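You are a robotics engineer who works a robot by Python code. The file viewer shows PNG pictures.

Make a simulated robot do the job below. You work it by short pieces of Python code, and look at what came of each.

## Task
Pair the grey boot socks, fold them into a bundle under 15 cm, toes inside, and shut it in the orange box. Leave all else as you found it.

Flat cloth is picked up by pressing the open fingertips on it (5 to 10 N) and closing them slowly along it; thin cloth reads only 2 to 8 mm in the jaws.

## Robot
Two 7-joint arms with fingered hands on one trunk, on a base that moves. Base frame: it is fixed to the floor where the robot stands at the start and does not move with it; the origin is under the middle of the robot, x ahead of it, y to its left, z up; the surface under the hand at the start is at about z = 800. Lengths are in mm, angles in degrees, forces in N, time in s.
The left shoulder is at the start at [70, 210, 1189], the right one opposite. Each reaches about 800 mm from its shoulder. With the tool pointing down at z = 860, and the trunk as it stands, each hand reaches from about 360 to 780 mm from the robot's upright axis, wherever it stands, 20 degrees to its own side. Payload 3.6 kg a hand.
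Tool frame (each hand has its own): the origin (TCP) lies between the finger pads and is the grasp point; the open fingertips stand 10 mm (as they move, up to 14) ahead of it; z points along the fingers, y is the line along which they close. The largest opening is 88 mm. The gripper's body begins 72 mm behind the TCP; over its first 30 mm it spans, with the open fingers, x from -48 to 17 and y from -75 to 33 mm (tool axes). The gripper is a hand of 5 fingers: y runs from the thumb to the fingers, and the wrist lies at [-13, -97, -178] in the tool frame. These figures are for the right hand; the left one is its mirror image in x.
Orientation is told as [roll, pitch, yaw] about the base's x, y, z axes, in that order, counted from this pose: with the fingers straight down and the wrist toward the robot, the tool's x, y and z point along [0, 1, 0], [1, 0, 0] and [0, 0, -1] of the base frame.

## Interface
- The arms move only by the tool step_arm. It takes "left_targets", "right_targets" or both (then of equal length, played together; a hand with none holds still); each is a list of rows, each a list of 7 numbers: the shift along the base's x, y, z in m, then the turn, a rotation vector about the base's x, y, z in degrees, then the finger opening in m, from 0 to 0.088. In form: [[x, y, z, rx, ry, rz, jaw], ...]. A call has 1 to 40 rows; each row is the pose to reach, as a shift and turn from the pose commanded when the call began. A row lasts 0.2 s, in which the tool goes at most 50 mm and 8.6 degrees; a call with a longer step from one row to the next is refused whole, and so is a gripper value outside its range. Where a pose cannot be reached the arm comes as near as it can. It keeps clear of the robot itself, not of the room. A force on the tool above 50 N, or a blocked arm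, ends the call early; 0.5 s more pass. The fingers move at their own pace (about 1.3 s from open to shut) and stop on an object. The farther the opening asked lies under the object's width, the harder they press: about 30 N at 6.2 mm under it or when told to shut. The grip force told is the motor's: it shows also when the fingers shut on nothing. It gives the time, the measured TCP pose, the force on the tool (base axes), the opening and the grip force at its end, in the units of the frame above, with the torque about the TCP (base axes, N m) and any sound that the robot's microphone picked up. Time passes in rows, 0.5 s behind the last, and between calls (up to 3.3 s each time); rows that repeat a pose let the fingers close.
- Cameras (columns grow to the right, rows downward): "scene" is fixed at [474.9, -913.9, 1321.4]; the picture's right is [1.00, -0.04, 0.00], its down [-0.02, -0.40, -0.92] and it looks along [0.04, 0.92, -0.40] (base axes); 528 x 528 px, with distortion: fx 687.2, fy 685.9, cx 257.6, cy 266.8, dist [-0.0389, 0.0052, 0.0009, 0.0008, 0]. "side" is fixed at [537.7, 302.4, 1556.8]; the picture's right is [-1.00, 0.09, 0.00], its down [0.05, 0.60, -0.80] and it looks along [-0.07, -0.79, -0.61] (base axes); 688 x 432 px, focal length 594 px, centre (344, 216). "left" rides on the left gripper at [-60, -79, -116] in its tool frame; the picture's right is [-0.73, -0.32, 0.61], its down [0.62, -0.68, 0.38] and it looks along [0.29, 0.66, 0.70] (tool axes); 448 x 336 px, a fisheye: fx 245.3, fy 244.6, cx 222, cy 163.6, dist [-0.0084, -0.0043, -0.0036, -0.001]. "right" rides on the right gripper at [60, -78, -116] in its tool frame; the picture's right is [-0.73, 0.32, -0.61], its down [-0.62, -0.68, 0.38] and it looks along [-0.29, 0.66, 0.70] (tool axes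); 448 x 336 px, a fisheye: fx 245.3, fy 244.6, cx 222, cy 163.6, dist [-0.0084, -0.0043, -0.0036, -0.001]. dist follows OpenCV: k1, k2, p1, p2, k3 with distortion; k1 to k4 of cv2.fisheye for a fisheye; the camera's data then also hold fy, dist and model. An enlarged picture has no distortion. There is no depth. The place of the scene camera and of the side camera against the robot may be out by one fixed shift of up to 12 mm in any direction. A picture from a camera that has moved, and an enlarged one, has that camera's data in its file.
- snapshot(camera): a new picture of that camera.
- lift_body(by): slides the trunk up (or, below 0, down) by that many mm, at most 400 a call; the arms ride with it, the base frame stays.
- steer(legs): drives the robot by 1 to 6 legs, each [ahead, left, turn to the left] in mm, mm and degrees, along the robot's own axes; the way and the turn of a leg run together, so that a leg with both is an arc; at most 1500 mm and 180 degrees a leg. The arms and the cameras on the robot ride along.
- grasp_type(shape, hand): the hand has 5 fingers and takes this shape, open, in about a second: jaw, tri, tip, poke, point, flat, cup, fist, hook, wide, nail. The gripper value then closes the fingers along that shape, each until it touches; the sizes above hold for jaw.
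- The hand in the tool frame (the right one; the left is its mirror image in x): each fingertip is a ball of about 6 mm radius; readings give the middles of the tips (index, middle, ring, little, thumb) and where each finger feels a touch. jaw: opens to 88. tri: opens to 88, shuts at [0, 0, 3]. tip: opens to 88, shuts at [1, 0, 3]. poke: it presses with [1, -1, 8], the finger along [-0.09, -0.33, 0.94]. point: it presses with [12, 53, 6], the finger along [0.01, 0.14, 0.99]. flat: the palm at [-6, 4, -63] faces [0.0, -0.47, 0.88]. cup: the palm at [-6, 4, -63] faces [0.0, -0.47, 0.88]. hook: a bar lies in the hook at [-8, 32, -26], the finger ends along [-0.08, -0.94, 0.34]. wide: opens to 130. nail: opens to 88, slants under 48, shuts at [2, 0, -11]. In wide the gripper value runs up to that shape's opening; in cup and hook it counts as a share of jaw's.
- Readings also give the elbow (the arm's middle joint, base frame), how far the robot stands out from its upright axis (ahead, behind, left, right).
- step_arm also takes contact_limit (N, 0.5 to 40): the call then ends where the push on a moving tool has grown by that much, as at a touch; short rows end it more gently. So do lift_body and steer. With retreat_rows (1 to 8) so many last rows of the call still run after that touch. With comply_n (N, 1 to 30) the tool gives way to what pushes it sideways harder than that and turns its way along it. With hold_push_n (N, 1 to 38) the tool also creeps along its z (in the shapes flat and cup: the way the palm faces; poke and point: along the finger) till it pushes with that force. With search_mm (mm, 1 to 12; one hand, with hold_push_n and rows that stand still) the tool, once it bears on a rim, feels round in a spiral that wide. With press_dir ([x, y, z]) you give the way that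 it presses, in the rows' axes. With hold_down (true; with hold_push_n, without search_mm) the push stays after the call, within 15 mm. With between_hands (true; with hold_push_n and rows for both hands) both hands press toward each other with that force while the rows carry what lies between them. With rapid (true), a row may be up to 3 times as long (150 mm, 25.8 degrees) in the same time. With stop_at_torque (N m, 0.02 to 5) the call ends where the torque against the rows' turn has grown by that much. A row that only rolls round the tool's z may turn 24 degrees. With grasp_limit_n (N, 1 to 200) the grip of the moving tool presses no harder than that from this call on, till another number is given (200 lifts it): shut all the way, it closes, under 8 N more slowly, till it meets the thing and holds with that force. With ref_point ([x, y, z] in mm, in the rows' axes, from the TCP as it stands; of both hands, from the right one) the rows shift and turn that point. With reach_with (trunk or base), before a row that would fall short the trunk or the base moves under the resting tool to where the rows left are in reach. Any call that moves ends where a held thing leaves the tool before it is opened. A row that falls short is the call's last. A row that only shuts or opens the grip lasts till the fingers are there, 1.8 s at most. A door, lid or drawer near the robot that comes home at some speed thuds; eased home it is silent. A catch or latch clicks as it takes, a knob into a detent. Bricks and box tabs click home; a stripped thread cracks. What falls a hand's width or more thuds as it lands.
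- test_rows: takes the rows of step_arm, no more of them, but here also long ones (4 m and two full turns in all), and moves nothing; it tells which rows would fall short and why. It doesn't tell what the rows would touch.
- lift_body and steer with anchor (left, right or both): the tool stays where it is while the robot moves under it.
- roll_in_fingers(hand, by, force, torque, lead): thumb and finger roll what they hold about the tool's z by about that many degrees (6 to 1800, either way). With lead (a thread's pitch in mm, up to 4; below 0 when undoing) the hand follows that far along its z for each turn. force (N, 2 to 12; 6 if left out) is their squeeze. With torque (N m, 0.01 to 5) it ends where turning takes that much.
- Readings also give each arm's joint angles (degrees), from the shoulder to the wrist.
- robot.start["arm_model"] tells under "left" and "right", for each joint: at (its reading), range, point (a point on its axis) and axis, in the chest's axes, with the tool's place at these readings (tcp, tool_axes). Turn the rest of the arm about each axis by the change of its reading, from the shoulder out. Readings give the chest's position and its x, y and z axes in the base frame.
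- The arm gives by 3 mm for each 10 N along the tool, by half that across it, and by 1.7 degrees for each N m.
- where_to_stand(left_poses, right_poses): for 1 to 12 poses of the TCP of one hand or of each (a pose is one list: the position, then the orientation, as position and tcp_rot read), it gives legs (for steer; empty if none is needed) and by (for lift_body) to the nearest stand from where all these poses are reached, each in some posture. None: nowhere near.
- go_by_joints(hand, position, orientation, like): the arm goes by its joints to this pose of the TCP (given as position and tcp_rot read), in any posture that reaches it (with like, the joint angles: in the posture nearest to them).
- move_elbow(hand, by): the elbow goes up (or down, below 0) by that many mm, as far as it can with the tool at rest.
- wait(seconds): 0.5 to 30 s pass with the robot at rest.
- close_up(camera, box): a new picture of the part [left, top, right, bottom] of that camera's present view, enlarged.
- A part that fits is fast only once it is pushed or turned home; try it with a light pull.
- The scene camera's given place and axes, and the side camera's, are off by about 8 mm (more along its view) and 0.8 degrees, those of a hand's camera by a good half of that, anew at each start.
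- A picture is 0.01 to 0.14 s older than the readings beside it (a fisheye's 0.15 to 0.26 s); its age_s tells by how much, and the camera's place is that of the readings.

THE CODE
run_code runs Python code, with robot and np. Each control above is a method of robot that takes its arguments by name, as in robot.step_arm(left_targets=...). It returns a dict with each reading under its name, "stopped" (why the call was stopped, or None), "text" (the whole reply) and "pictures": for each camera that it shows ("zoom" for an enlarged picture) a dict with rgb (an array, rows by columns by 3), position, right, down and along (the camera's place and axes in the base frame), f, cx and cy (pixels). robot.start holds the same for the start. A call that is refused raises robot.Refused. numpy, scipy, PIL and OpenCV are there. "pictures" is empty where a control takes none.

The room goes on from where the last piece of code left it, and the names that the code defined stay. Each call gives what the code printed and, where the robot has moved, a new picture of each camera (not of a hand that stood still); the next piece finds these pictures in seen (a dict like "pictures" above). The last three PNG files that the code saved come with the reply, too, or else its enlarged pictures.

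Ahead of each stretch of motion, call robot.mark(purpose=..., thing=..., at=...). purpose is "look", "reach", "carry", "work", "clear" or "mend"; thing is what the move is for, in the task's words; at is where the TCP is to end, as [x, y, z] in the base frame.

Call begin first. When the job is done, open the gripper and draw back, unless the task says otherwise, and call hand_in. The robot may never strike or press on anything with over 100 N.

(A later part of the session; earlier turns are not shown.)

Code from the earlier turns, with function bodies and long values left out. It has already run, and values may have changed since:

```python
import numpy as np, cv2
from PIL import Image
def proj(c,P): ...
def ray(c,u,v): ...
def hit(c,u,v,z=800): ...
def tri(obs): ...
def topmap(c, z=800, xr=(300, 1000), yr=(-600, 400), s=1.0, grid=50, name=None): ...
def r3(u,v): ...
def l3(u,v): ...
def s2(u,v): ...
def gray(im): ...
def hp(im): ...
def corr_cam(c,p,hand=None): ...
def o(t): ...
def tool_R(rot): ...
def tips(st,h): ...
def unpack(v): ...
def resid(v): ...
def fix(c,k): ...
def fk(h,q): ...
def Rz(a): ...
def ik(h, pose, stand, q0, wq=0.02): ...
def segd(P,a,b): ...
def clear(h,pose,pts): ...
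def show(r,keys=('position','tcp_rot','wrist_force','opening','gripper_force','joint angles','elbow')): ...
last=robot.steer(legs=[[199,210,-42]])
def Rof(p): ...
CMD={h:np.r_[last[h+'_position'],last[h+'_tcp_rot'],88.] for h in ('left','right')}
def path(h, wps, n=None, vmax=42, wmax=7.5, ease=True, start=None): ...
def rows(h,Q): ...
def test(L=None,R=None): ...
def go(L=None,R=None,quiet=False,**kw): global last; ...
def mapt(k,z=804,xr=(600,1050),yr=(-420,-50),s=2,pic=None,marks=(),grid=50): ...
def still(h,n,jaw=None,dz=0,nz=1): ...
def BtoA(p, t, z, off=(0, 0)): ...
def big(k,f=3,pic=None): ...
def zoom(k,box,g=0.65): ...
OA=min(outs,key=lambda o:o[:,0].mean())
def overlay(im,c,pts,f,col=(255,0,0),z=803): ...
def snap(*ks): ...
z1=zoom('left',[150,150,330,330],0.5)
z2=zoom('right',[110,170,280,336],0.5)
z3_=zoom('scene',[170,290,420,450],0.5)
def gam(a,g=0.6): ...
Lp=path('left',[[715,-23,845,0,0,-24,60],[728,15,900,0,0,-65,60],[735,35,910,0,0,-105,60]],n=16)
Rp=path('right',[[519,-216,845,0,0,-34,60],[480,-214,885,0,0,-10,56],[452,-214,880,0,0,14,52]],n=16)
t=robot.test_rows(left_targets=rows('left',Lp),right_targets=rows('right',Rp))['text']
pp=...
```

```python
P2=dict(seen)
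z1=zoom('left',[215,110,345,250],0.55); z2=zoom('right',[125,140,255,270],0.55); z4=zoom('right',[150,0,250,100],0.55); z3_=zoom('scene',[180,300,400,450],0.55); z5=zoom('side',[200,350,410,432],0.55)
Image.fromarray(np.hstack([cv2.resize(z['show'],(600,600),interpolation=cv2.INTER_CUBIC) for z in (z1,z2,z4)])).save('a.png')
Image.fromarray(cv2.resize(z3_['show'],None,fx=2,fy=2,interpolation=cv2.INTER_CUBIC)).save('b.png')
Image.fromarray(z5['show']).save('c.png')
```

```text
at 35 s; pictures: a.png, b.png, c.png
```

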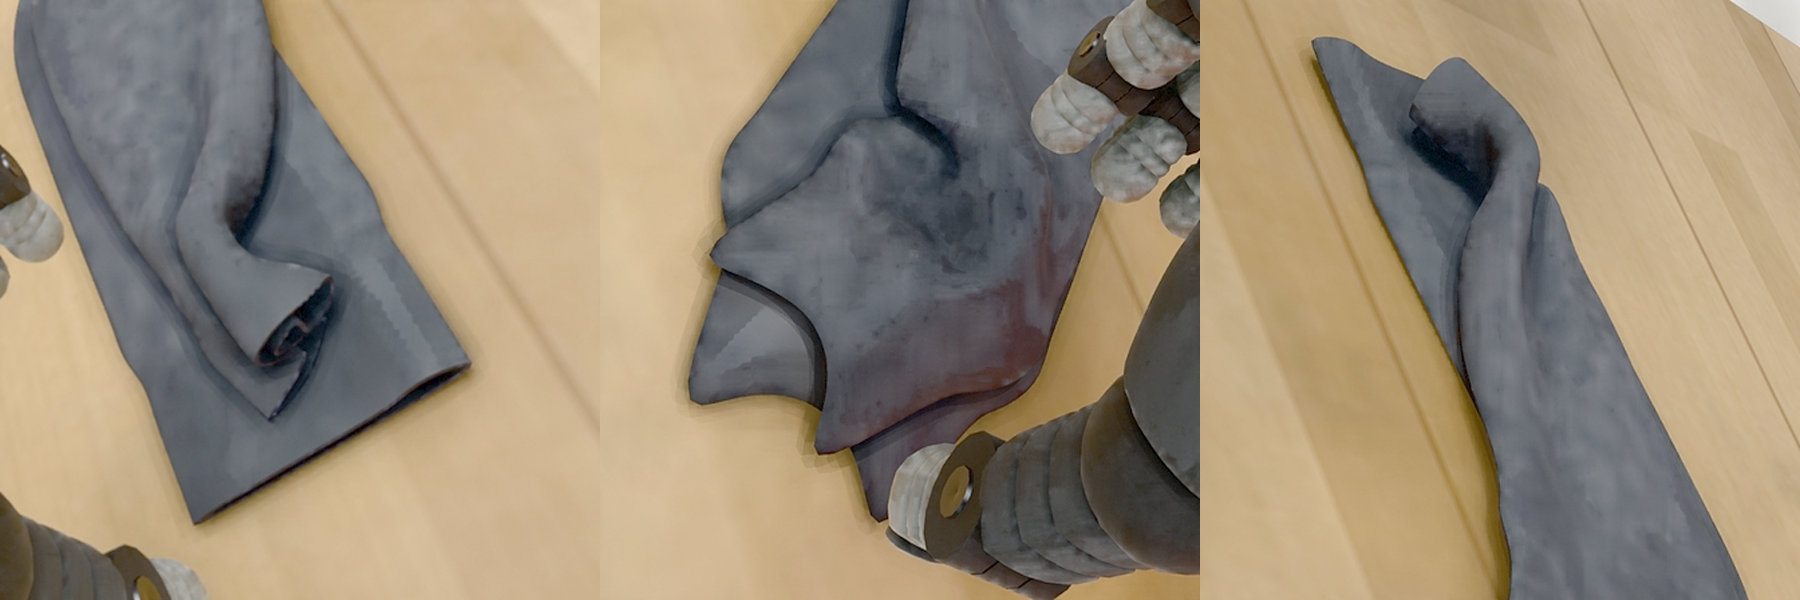

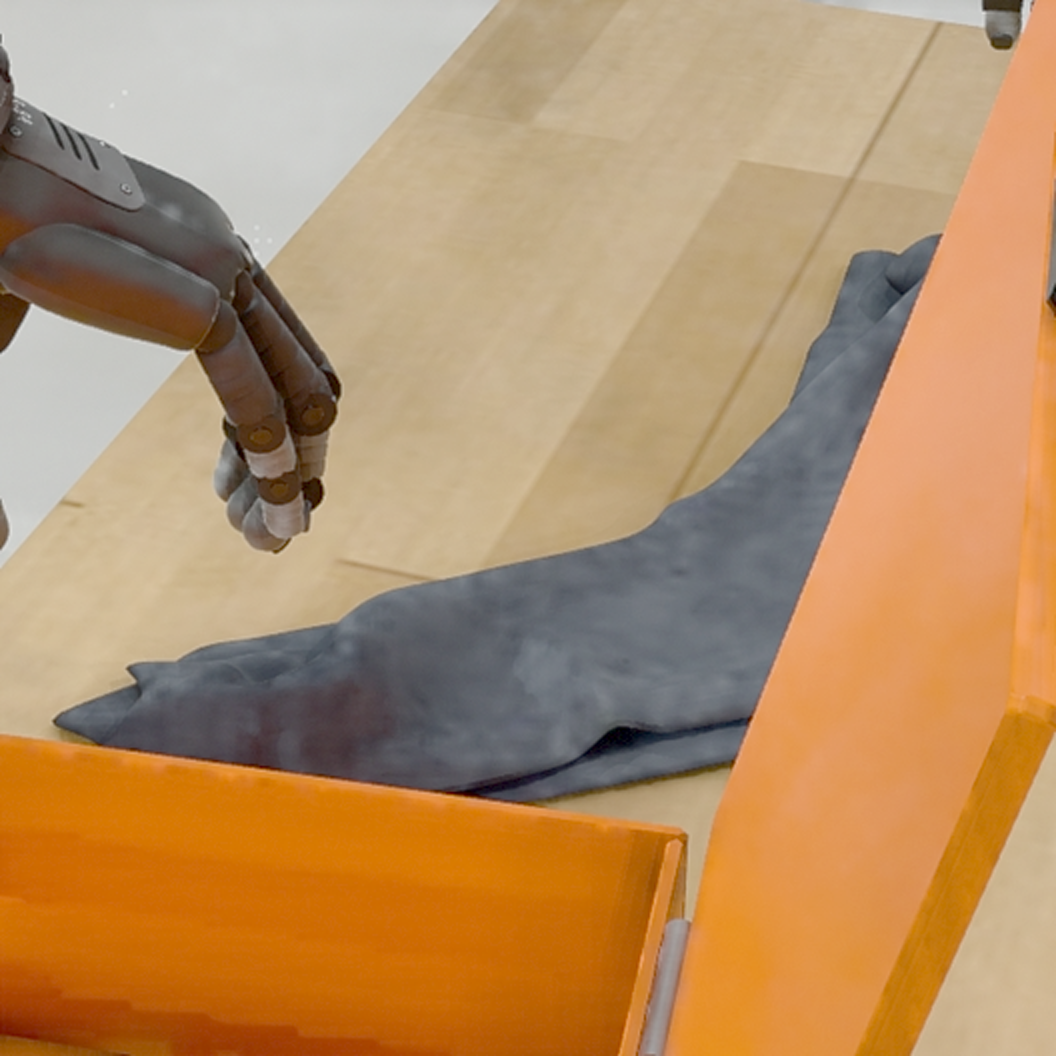

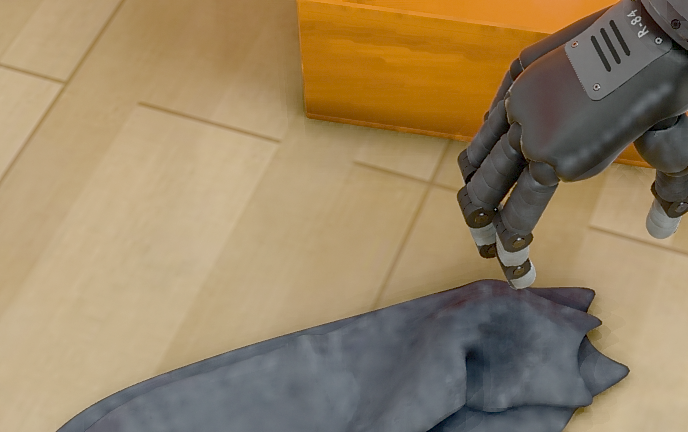

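```python
dF=np.array([np.cos(np.radians(15)),np.sin(np.radians(15))]); nF=np.array([-dF[1],dF[0]])
def F(s,n=0): return np.array([441,-221.])+s*dF+n*nF
p=F(53,4); print(p)
robot.mark(purpose='reach',thing='toes of both socks',at=[p[0],p[1],812])
Rp=path('right',[[p[0]-8,p[1]-2,852,0,0,15,46],[p[0],p[1],826,0,0,15,44]],n=5)
go(None,Rp)
go(None,still('right',8,dz=-6,nz=2),hold_push_n=8)
print(last['right_fingertips'])
```

```text
[ 491.15879261 -203.4188873 ]
t 36.4 stopped None
  left {'position': [735.0, 36.3, 906.2], 'tcp_rot': [-0.3, -0.2, -105.2], 'wrist_force': [-0.3, 0.2, 0.4], 'opening': 57.5, 'gripper_force': 0.1, 'joint angles': [101.7, 78.3, -123.1, 118.6, 104.1, -37.0, -36.4], 'elbow': [712.9, 393.8, 1190.7]}
  right {'position': [492.2, -202.9, 822.8], 'tcp_rot': [-0.2, -0.2, 15.0], 'wrist_force': [-0.3, 0.1, -0.5], 'opening': 44.2, 'gripper_force': 0.0, 'joint angles': [83.1, 48.0, -121.7, 123.3, 33.1, -32.4, 47.8], 'elbow': [190.0, -385.8, 1146.0]}
t 38.7 stopped None
  left {'position': [735.8, 34.8, 908.4], 'tcp_rot': [-0.3, -0.2, -105.2], 'wrist_force': [-0.8, -0.1, -0.2], 'opening': 57.5, 'gripper_force': 0.0, 'joint angles': [101.7, 78.3, -123.1, 118.6, 104.1, -37.1, -36.4], 'elbow': [710.2, 395.1, 1189.0]}
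  right {'position': [492.1, -201.7, 812.7], 'tcp_rot': [0.1, -0.5, 15.1], 'wrist_force': [0.1, -0.5, 8.8], 'opening': 43.5, 'gripper_force': 0.1, 'joint angles': [81.0, 47.7, -121.2, 121.8, 31.5, -31.4, 47.9], 'elbow': [191.8, -384.6, 1138.2]}
   left_mean force [-0.01, -0.35, -0.05]
   right_mean force [-0.08, 0.29, 7.23]
[[5.0, 28.0, 4.6], [-9.6, 28.2, 3.9], [-22.8, 28.5, 0.1], [-36.2, 30.1, -10.4], [-0.3, -28.5, 2.6]]
at 39 s; pictures: scene, right, side
```

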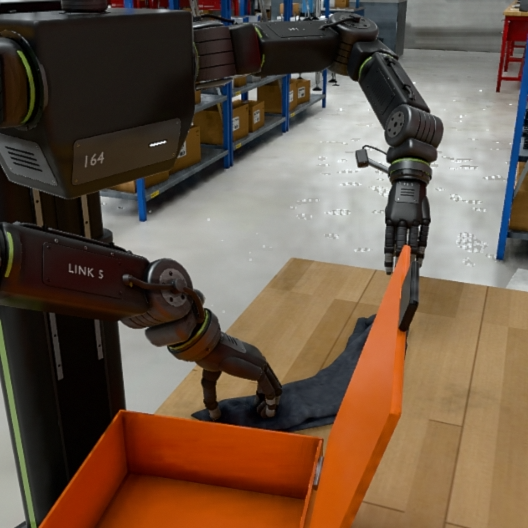

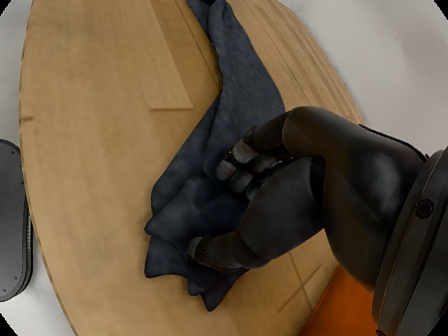

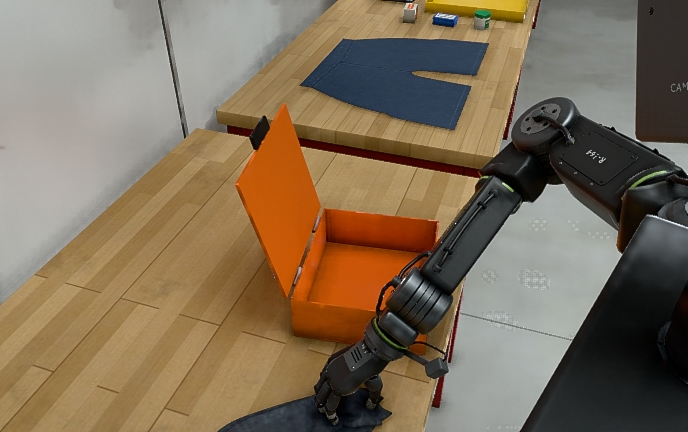

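```python
def share(h):
    Rt=tool_R(last[h+'_tcp_rot']); f=np.array(last[h+'_wrist_force']); tq=np.array(last[h+'_ft_torque'])
    ft=Rt.T@f; tt=Rt.T@tq
    print('force tool',ft.round(1),'torque tool',tt.round(3),'centre of push x,y (mm)',round(-1000*tt[1]/ft[2],1),round(1000*tt[0]/ft[2],1))
share('right'); print([k for k in last if 'touch' in k or 'feel' in k])
Image.fromarray(cv2.resize(zoom('scene',[180,350,310,440],0.55)['show'],None,fx=1.6,fy=1.6)).save('b.png')
```

```text
force tool [-0.5  0.  -8.8] torque tool [-0.181  0.055 -0.01 ] centre of push x,y (mm) 6.2 20.5
[]
at 39 s; pictures: b.png
```

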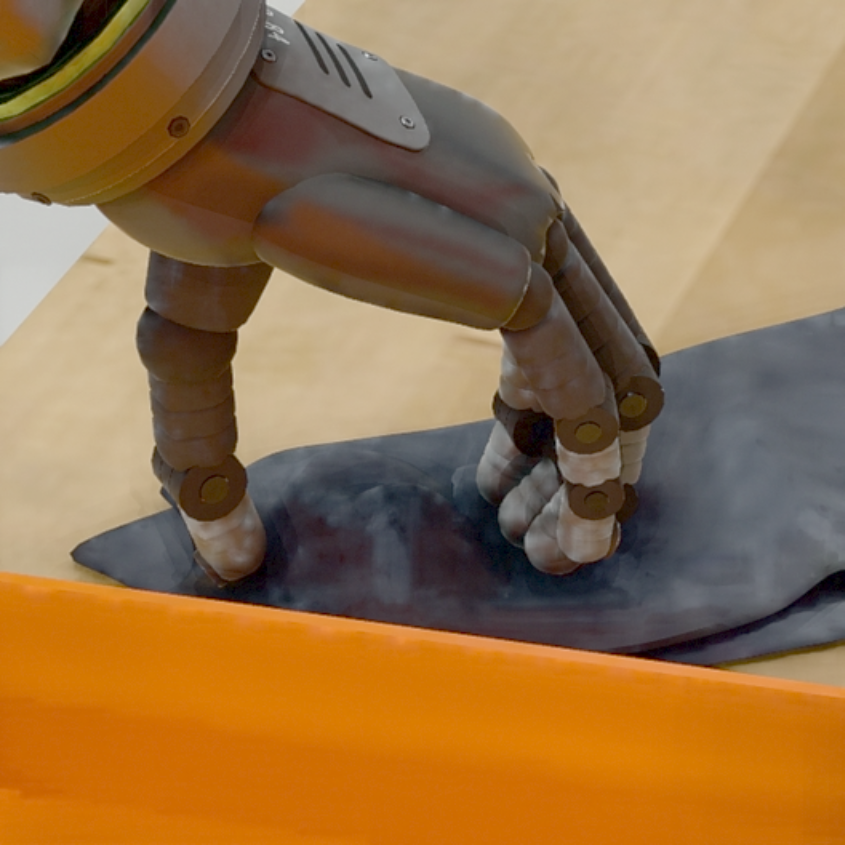

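```python
Q=np.tile(CMD['right'],(16,1))
Q[:,4]=-2.5*np.minimum(np.arange(1,17)/2,1)
Q[:,6]=np.r_[44,44,np.linspace(44,0,13)[1:],0,0]
k=np.clip((np.arange(16)-1)/12,0,1)
Q[:,:2]+=np.outer(k,dF*12)
robot.mark(purpose='work',thing='pinch up the toes of both socks',at=[504,-199,812])
go(None,Q,hold_push_n=8); share('right'); print(last['right_fingertips'])
Image.fromarray(cv2.resize(zoom('scene',[180,350,330,440],0.55)['show'],None,fx=1.6,fy=1.6)).save('b.png')
Image.fromarray(cv2.resize(zoom('right',[110,120,280,310],0.55)['show'],None,fx=1.8,fy=1.8)).save('a.png')
```

```text
t 42.7 stopped None
  left {'position': [735.7, 34.9, 908.5], 'tcp_rot': [-0.2, -0.2, -105.2], 'wrist_force': [0.5, -0.3, -0.6], 'opening': 57.5, 'gripper_force': 0.0, 'joint angles': [101.7, 78.2, -123.1, 118.5, 104.1, -37.1, -36.4], 'elbow': [712.3, 394.0, 1188.8]}
  right {'position': [503.4, -200.3, 812.2], 'tcp_rot': [-0.3, -3.1, 15.2], 'wrist_force': [-0.7, 1.1, 10.0], 'opening': 5.7, 'gripper_force': 30.3, 'joint angles': [78.4, 47.3, -118.8, 120.5, 28.6, -30.2, 49.0], 'elbow': [192.4, -381.3, 1128.8]}
   left_mean force [-0.06, 0.27, 0.32]
   right_mean force [-1.73, -0.6, 8.99]
force tool [  1.2   0.2 -10. ] torque tool [-0.083  0.04  -0.007] centre of push x,y (mm) 4.0 8.3
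[[4.8, 10.2, 3.7], [-8.5, 9.9, 3.1], [-23.3, 5.0, 0.7], [-37.0, 5.1, -10.4], [0.1, -3.4, 0.2]]
at 43 s; pictures: scene, right, side, b.png, a.png
```

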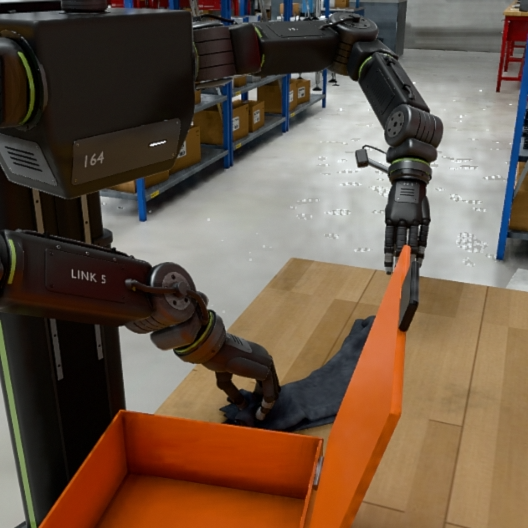

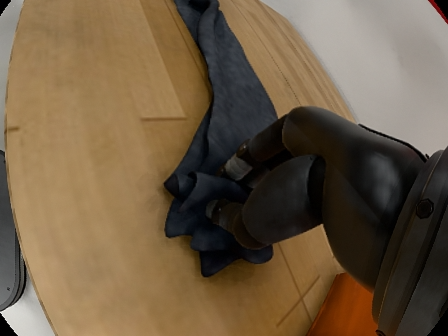

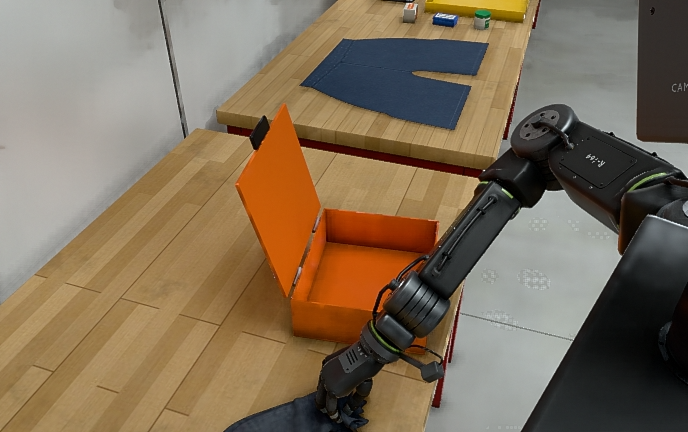

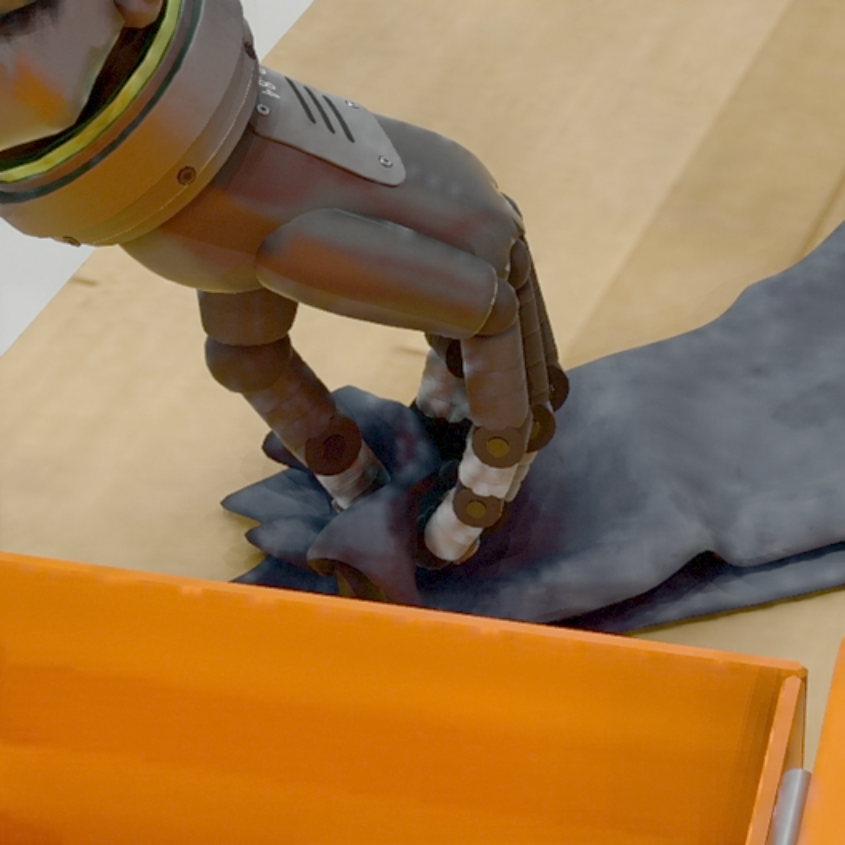

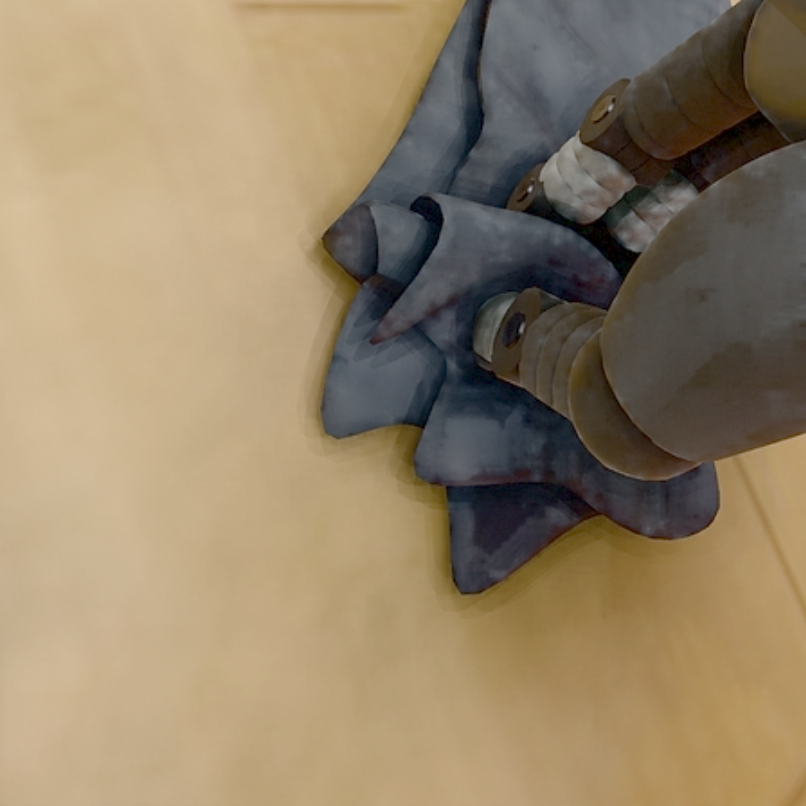

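```python
def PF(s,z,pitch,n=3,yaw=15,jaw=0): 
    p=F(s,n); return [p[0],p[1],z,0,pitch,yaw,jaw]
robot.mark(purpose='work',thing='fold the toes over the foot',at=PF(188,835,0)[:3])
Rp=path('right',[PF(78,840,0),PF(100,868,5),PF(132,884,12)],n=8)
go(None,Rp)
pp=snap('left')
Image.fromarray(cv2.resize(zoom('scene',[190,320,360,440],0.55)['show'],None,fx=1.6,fy=1.6)).save('b.png')
Image.fromarray(np.hstack([cv2.resize(zoom('left',[200,0,330,130],0.55)['show'],None,fx=1.8,fy=1.8),cv2.resize(zoom('right',[100,80,300,300],0.55)['show'],None,fx=1.8,fy=1.8)])).save('a.png')
```

```text
t 45.0 stopped None
  left {'position': [736.3, 34.8, 908.2], 'tcp_rot': [-0.3, -0.2, -105.2], 'wrist_force': [0.6, -0.6, 0.5], 'opening': 57.5, 'gripper_force': 0.1, 'joint angles': [101.4, 78.2, -123.3, 118.5, 103.9, -36.6, -36.5], 'elbow': [711.3, 391.1, 1191.2]}
  right {'position': [567.4, -184.3, 881.3], 'tcp_rot': [0.0, 11.8, 15.1], 'wrist_force': [-0.8, 0.3, -0.8], 'opening': 0.8, 'gripper_force': 30.1, 'joint angles': [97.8, 27.1, -121.1, 111.4, 69.3, -40.2, 37.3], 'elbow': [298.3, -358.5, 1214.7]}
at 45 s; pictures: scene, right, side, b.png, a.png
```

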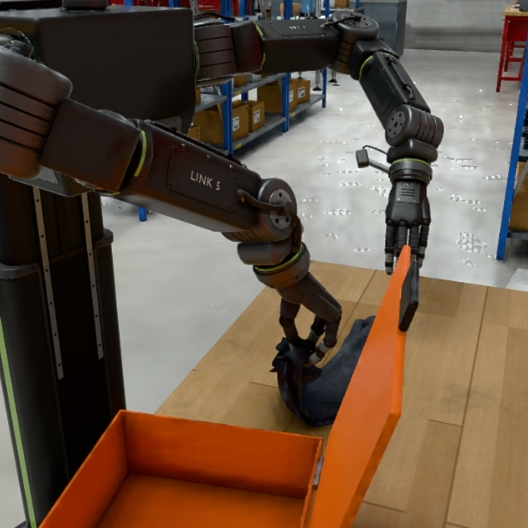

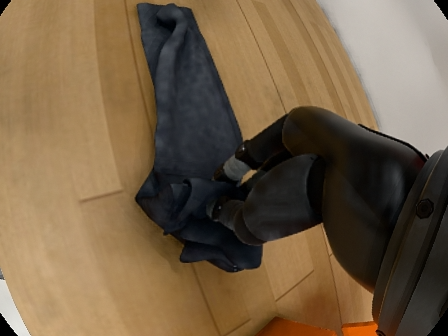

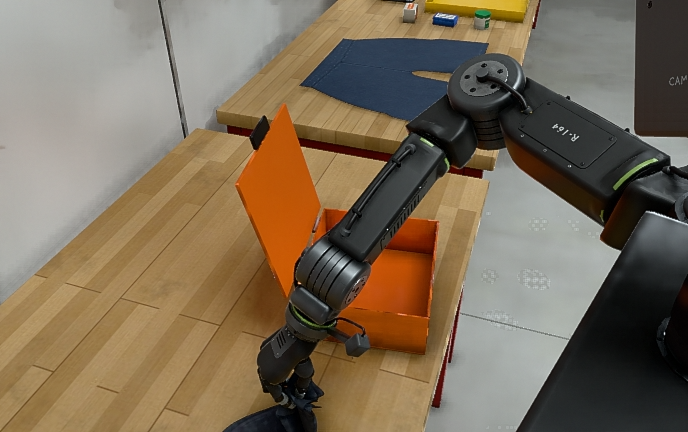

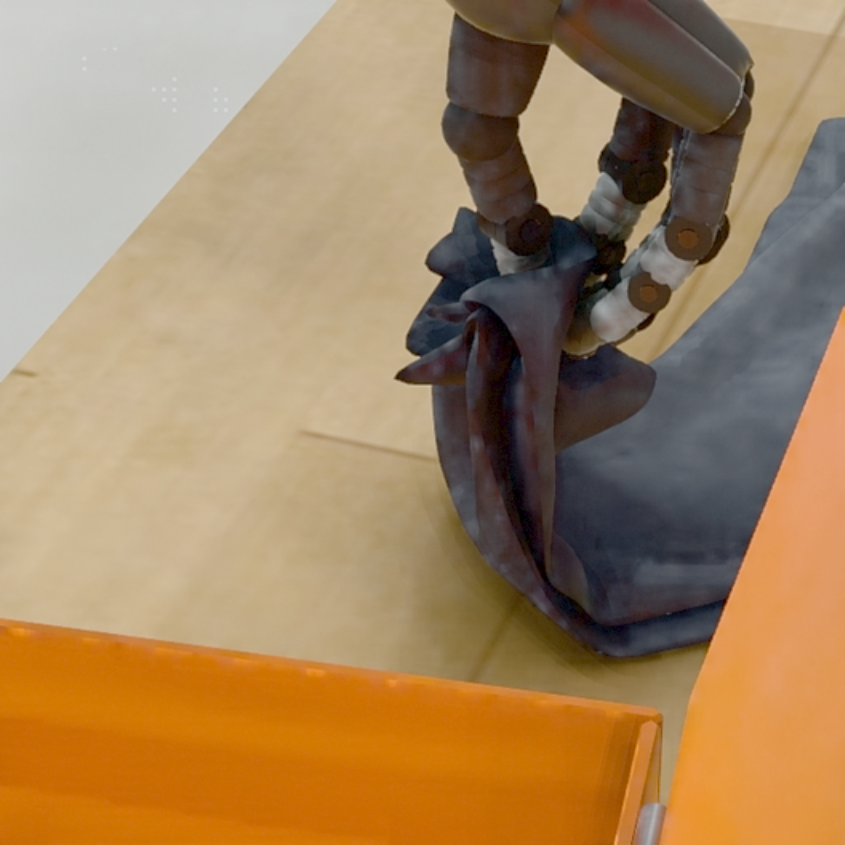

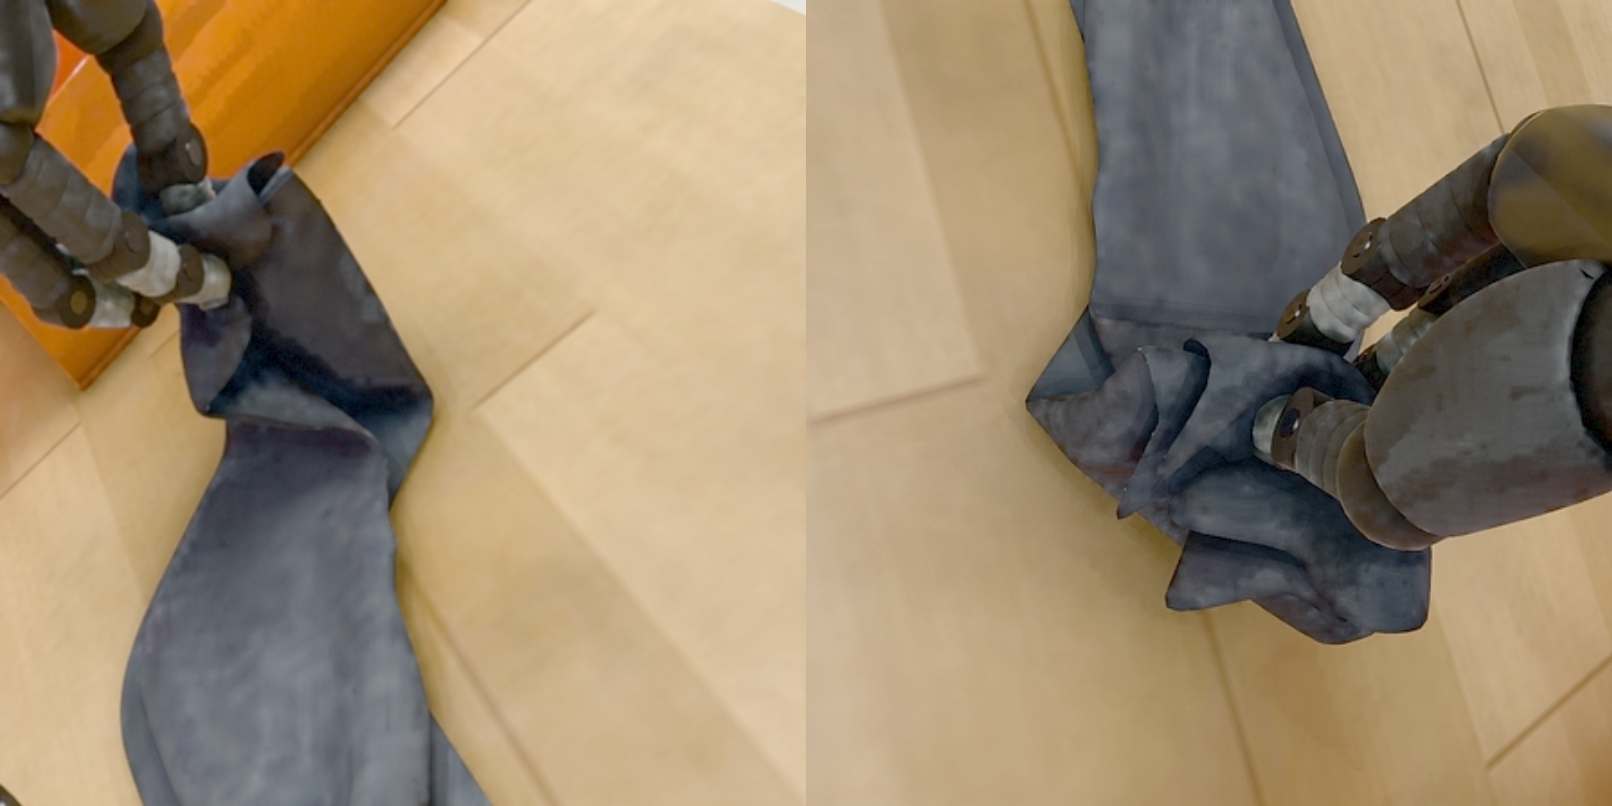

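```python
pp=snap('left','right')
mk=[F(s) for s in (130,180,221)]+[[724,27]]
Image.fromarray(gam(np.hstack([mapt(k,xr=(450,800),yr=(-300,100),pic=pp,marks=mk) for k in('left','right')]))).save('m.png')
```

```text
at 45 s; pictures: m.png
```

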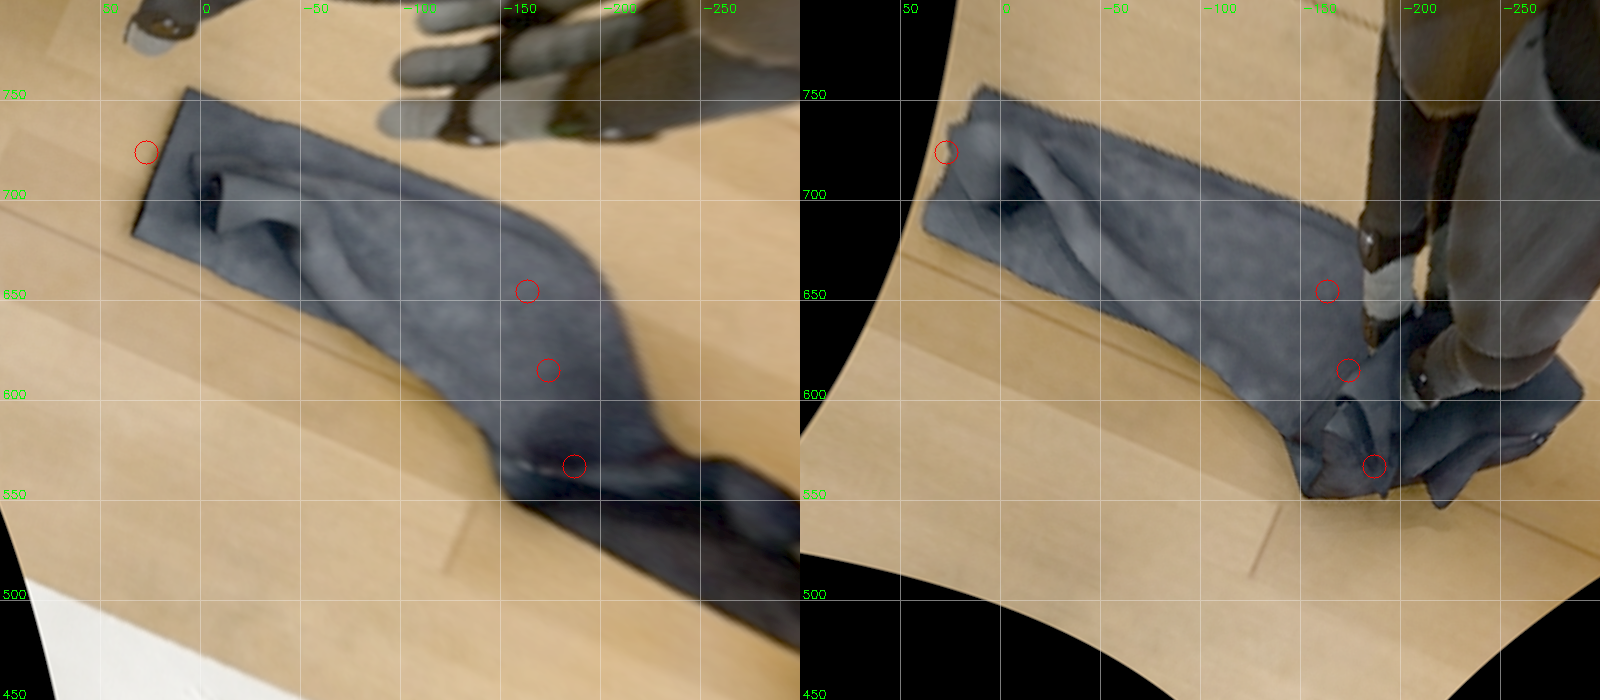

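```python
Rp=path('right',[PF(165,874,20,n=1),PF(186,850,27,n=0),PF(190,830,28,n=0)],n=8)
t=robot.test_rows(right_targets=rows('right',Rp))['text']; print(t)
if t.startswith('every row'):
    go(None,Rp)
    Image.fromarray(cv2.resize(zoom('scene',[220,330,380,440],0.55)['show'],None,fx=1.6,fy=1.6)).save('b.png')
    Image.fromarray(np.hstack([cv2.resize(zoom('left',[180,20,320,160],0.55)['show'],None,fx=1.8,fy=1.8),cv2.resize(zoom('right',[100,80,300,300],0.55)['show'],None,fx=1.8,fy=1.8)])).save('a.png')
```

```text
every row is in reach
right fingertips at the last pose, as now bent (base frame): [[630.0, -165.0, 817.0], [633.0, -182.0, 821.0], [632.0, -193.0, 825.0], [641.0, -204.0, 834.0], [623.0, -172.0, 827.0]]
t 47.3 stopped None
  left {'position': [736.3, 34.9, 908.1], 'tcp_rot': [-0.3, -0.2, -105.2], 'wrist_force': [0.1, 0.1, 0.1], 'opening': 57.5, 'gripper_force': 0.0, 'joint angles': [100.2, 78.4, -121.7, 118.6, 103.5, -37.1, -36.2], 'elbow': [711.5, 395.3, 1188.8]}
  right {'position': [625.2, -170.9, 826.2], 'tcp_rot': [0.1, 27.9, 15.2], 'wrist_force': [0.3, -0.1, 1.4], 'opening': 0.4, 'gripper_force': 30.2, 'joint angles': [87.9, 7.0, -117.6, 80.9, 89.0, -53.3, 18.8], 'elbow': [388.4, -295.4, 1165.9]}
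at 47 s; pictures: scene, right, side, b.png, a.png
```

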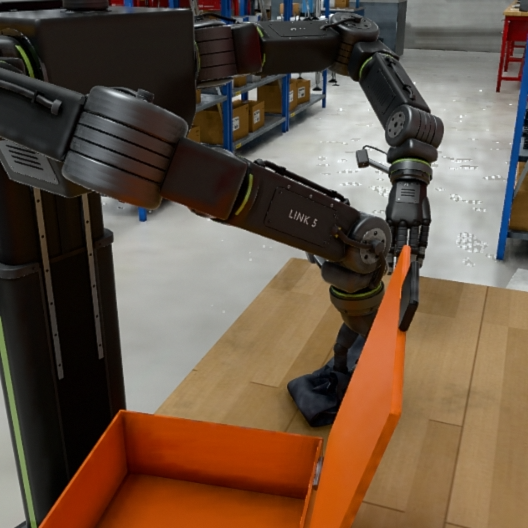

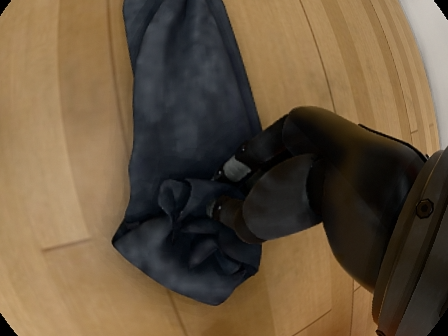

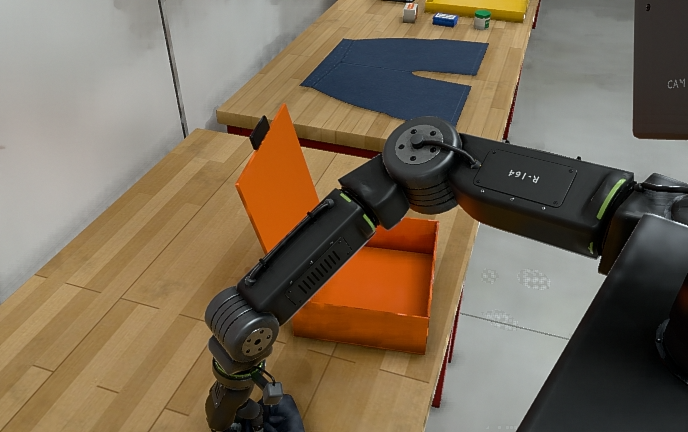

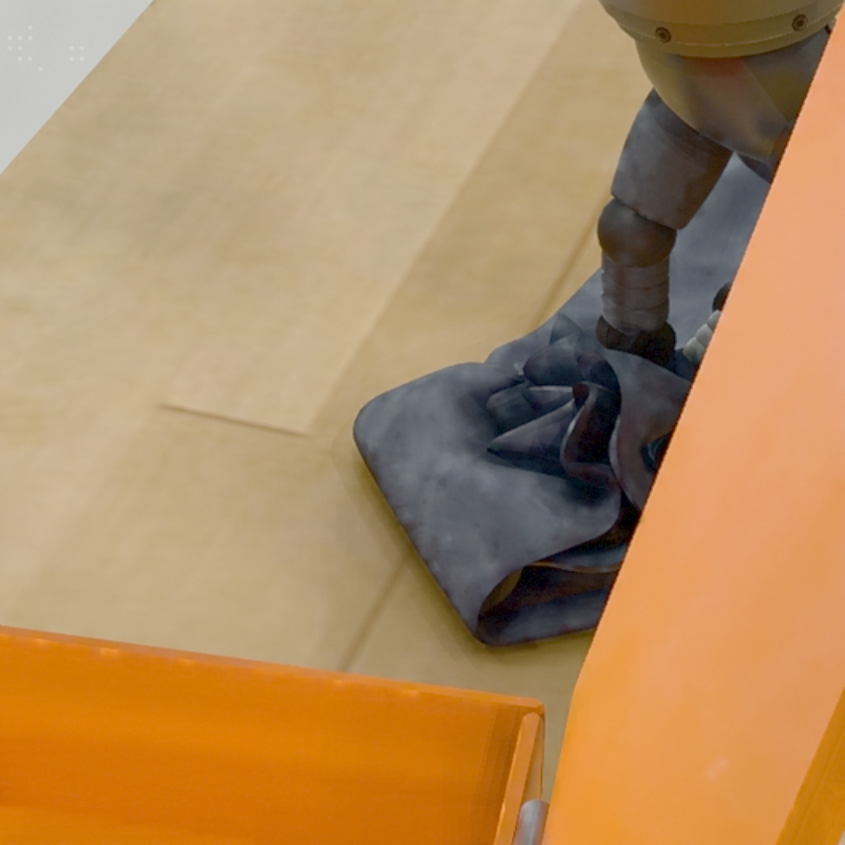

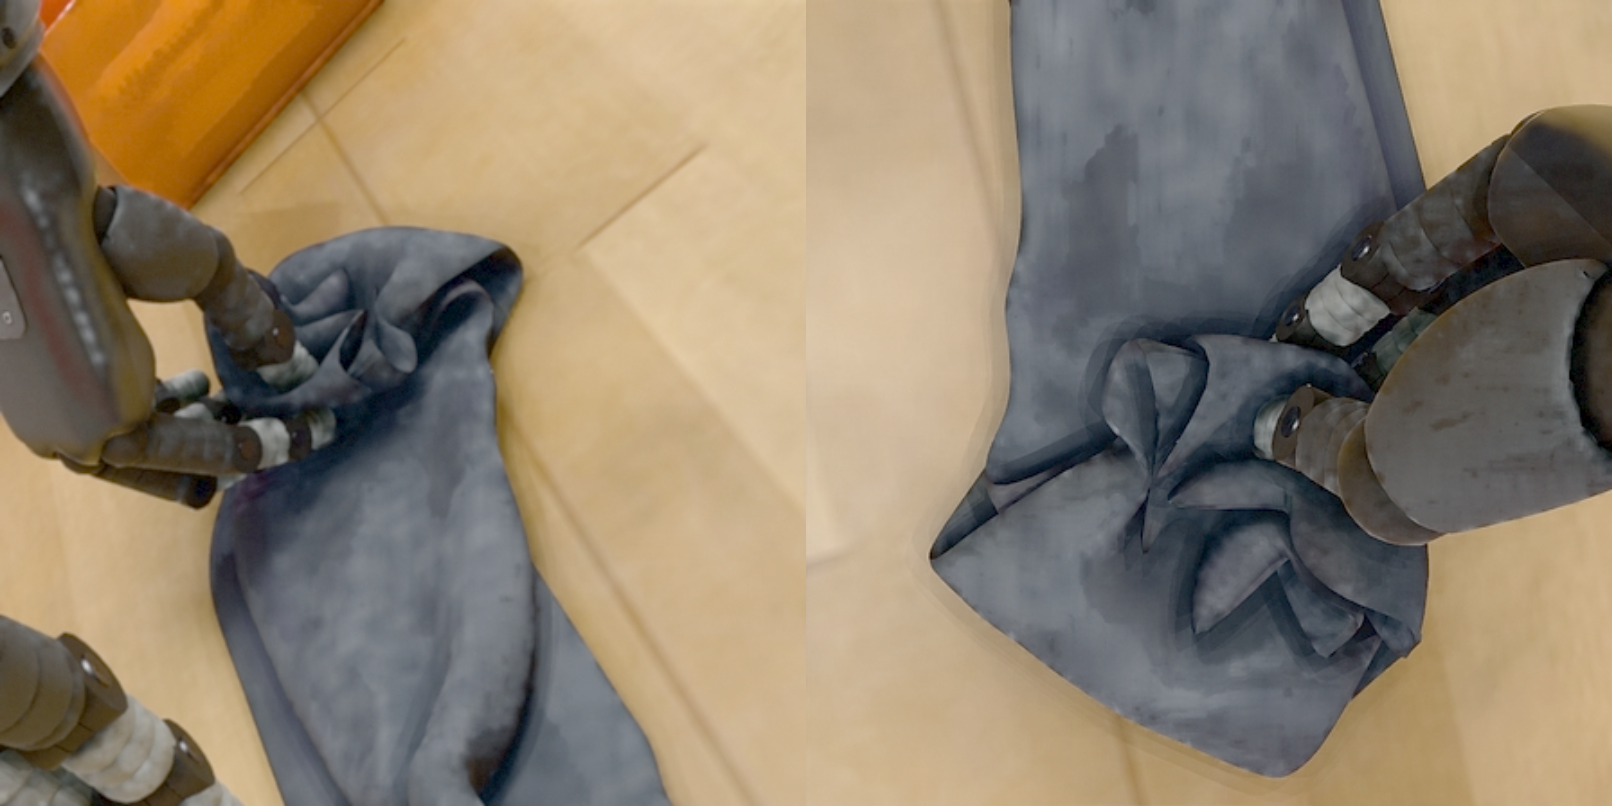

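```python
robot.mark(purpose='clear',thing='folded toes',at=PF(205,860,0)[:3])
Q=still('right',4,jaw=22); Q[:,2]+=np.array([0,0.5,1.5,3])
CM=Q[-1].copy()
Rp=path('right',[PF(204,858,27,n=0,jaw=26),PF(185,886,15,n=0,jaw=36),PF(135,880,-6,n=1,jaw=46)],n=11,start=CM)
Rp=np.r_[Q,Rp]
t=robot.test_rows(right_targets=rows('right',Rp))['text']; print(t)
if t.startswith('every row'):
    go(None,Rp)
    pp=snap('left','right')
    Image.fromarray(gam(np.hstack([mapt(k,z=812,xr=(480,780),yr=(-280,70),s=2.4,pic=pp,marks=[F(s) for s in (110,160,216)]) for k in('left','right')]))).save('m.png')
    zs=zoom('scene',[220,330,380,440],0.55); Image.fromarray(cv2.resize(zs['show'],None,fx=1.6,fy=1.6)).save('b.png')
    zl=zoom('left',[180,20,320,160],0.55); zr=zoom('right',[110,80,290,280],0.55)
    Image.fromarray(np.hstack([cv2.resize(z['show'],None,fx=1.8,fy=1.8) for z in (zl,zr)])).save('a.png')
```

```text
every row is in reach
right fingertips at the last pose, as now bent (base frame): [[580.0, -177.0, 873.0], [582.0, -194.0, 874.0], [578.0, -207.0, 877.0], [582.0, -219.0, 887.0], [570.0, -185.0, 876.0]]
t 51.4 stopped None
  left {'position': [736.0, 34.6, 908.3], 'tcp_rot': [-0.3, -0.2, -105.2], 'wrist_force': [0.2, -0.2, -0.4], 'opening': 57.5, 'gripper_force': 0.0, 'joint angles': [100.3, 78.5, -121.7, 118.6, 103.7, -37.2, -36.3], 'elbow': [708.1, 394.3, 1190.5]}
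  right {'position': [571.5, -184.8, 876.5], 'tcp_rot': [-0.3, -6.3, 15.2], 'wrist_force': [-0.2, -0.5, -0.6], 'opening': 45.2, 'gripper_force': 0.1, 'joint angles': [85.7, 39.4, -113.7, 118.4, 39.9, -33.2, 48.5], 'elbow': [241.7, -379.4, 1158.9]}
at 51 s; pictures: scene, right, side, m.png, b.png, a.png
```

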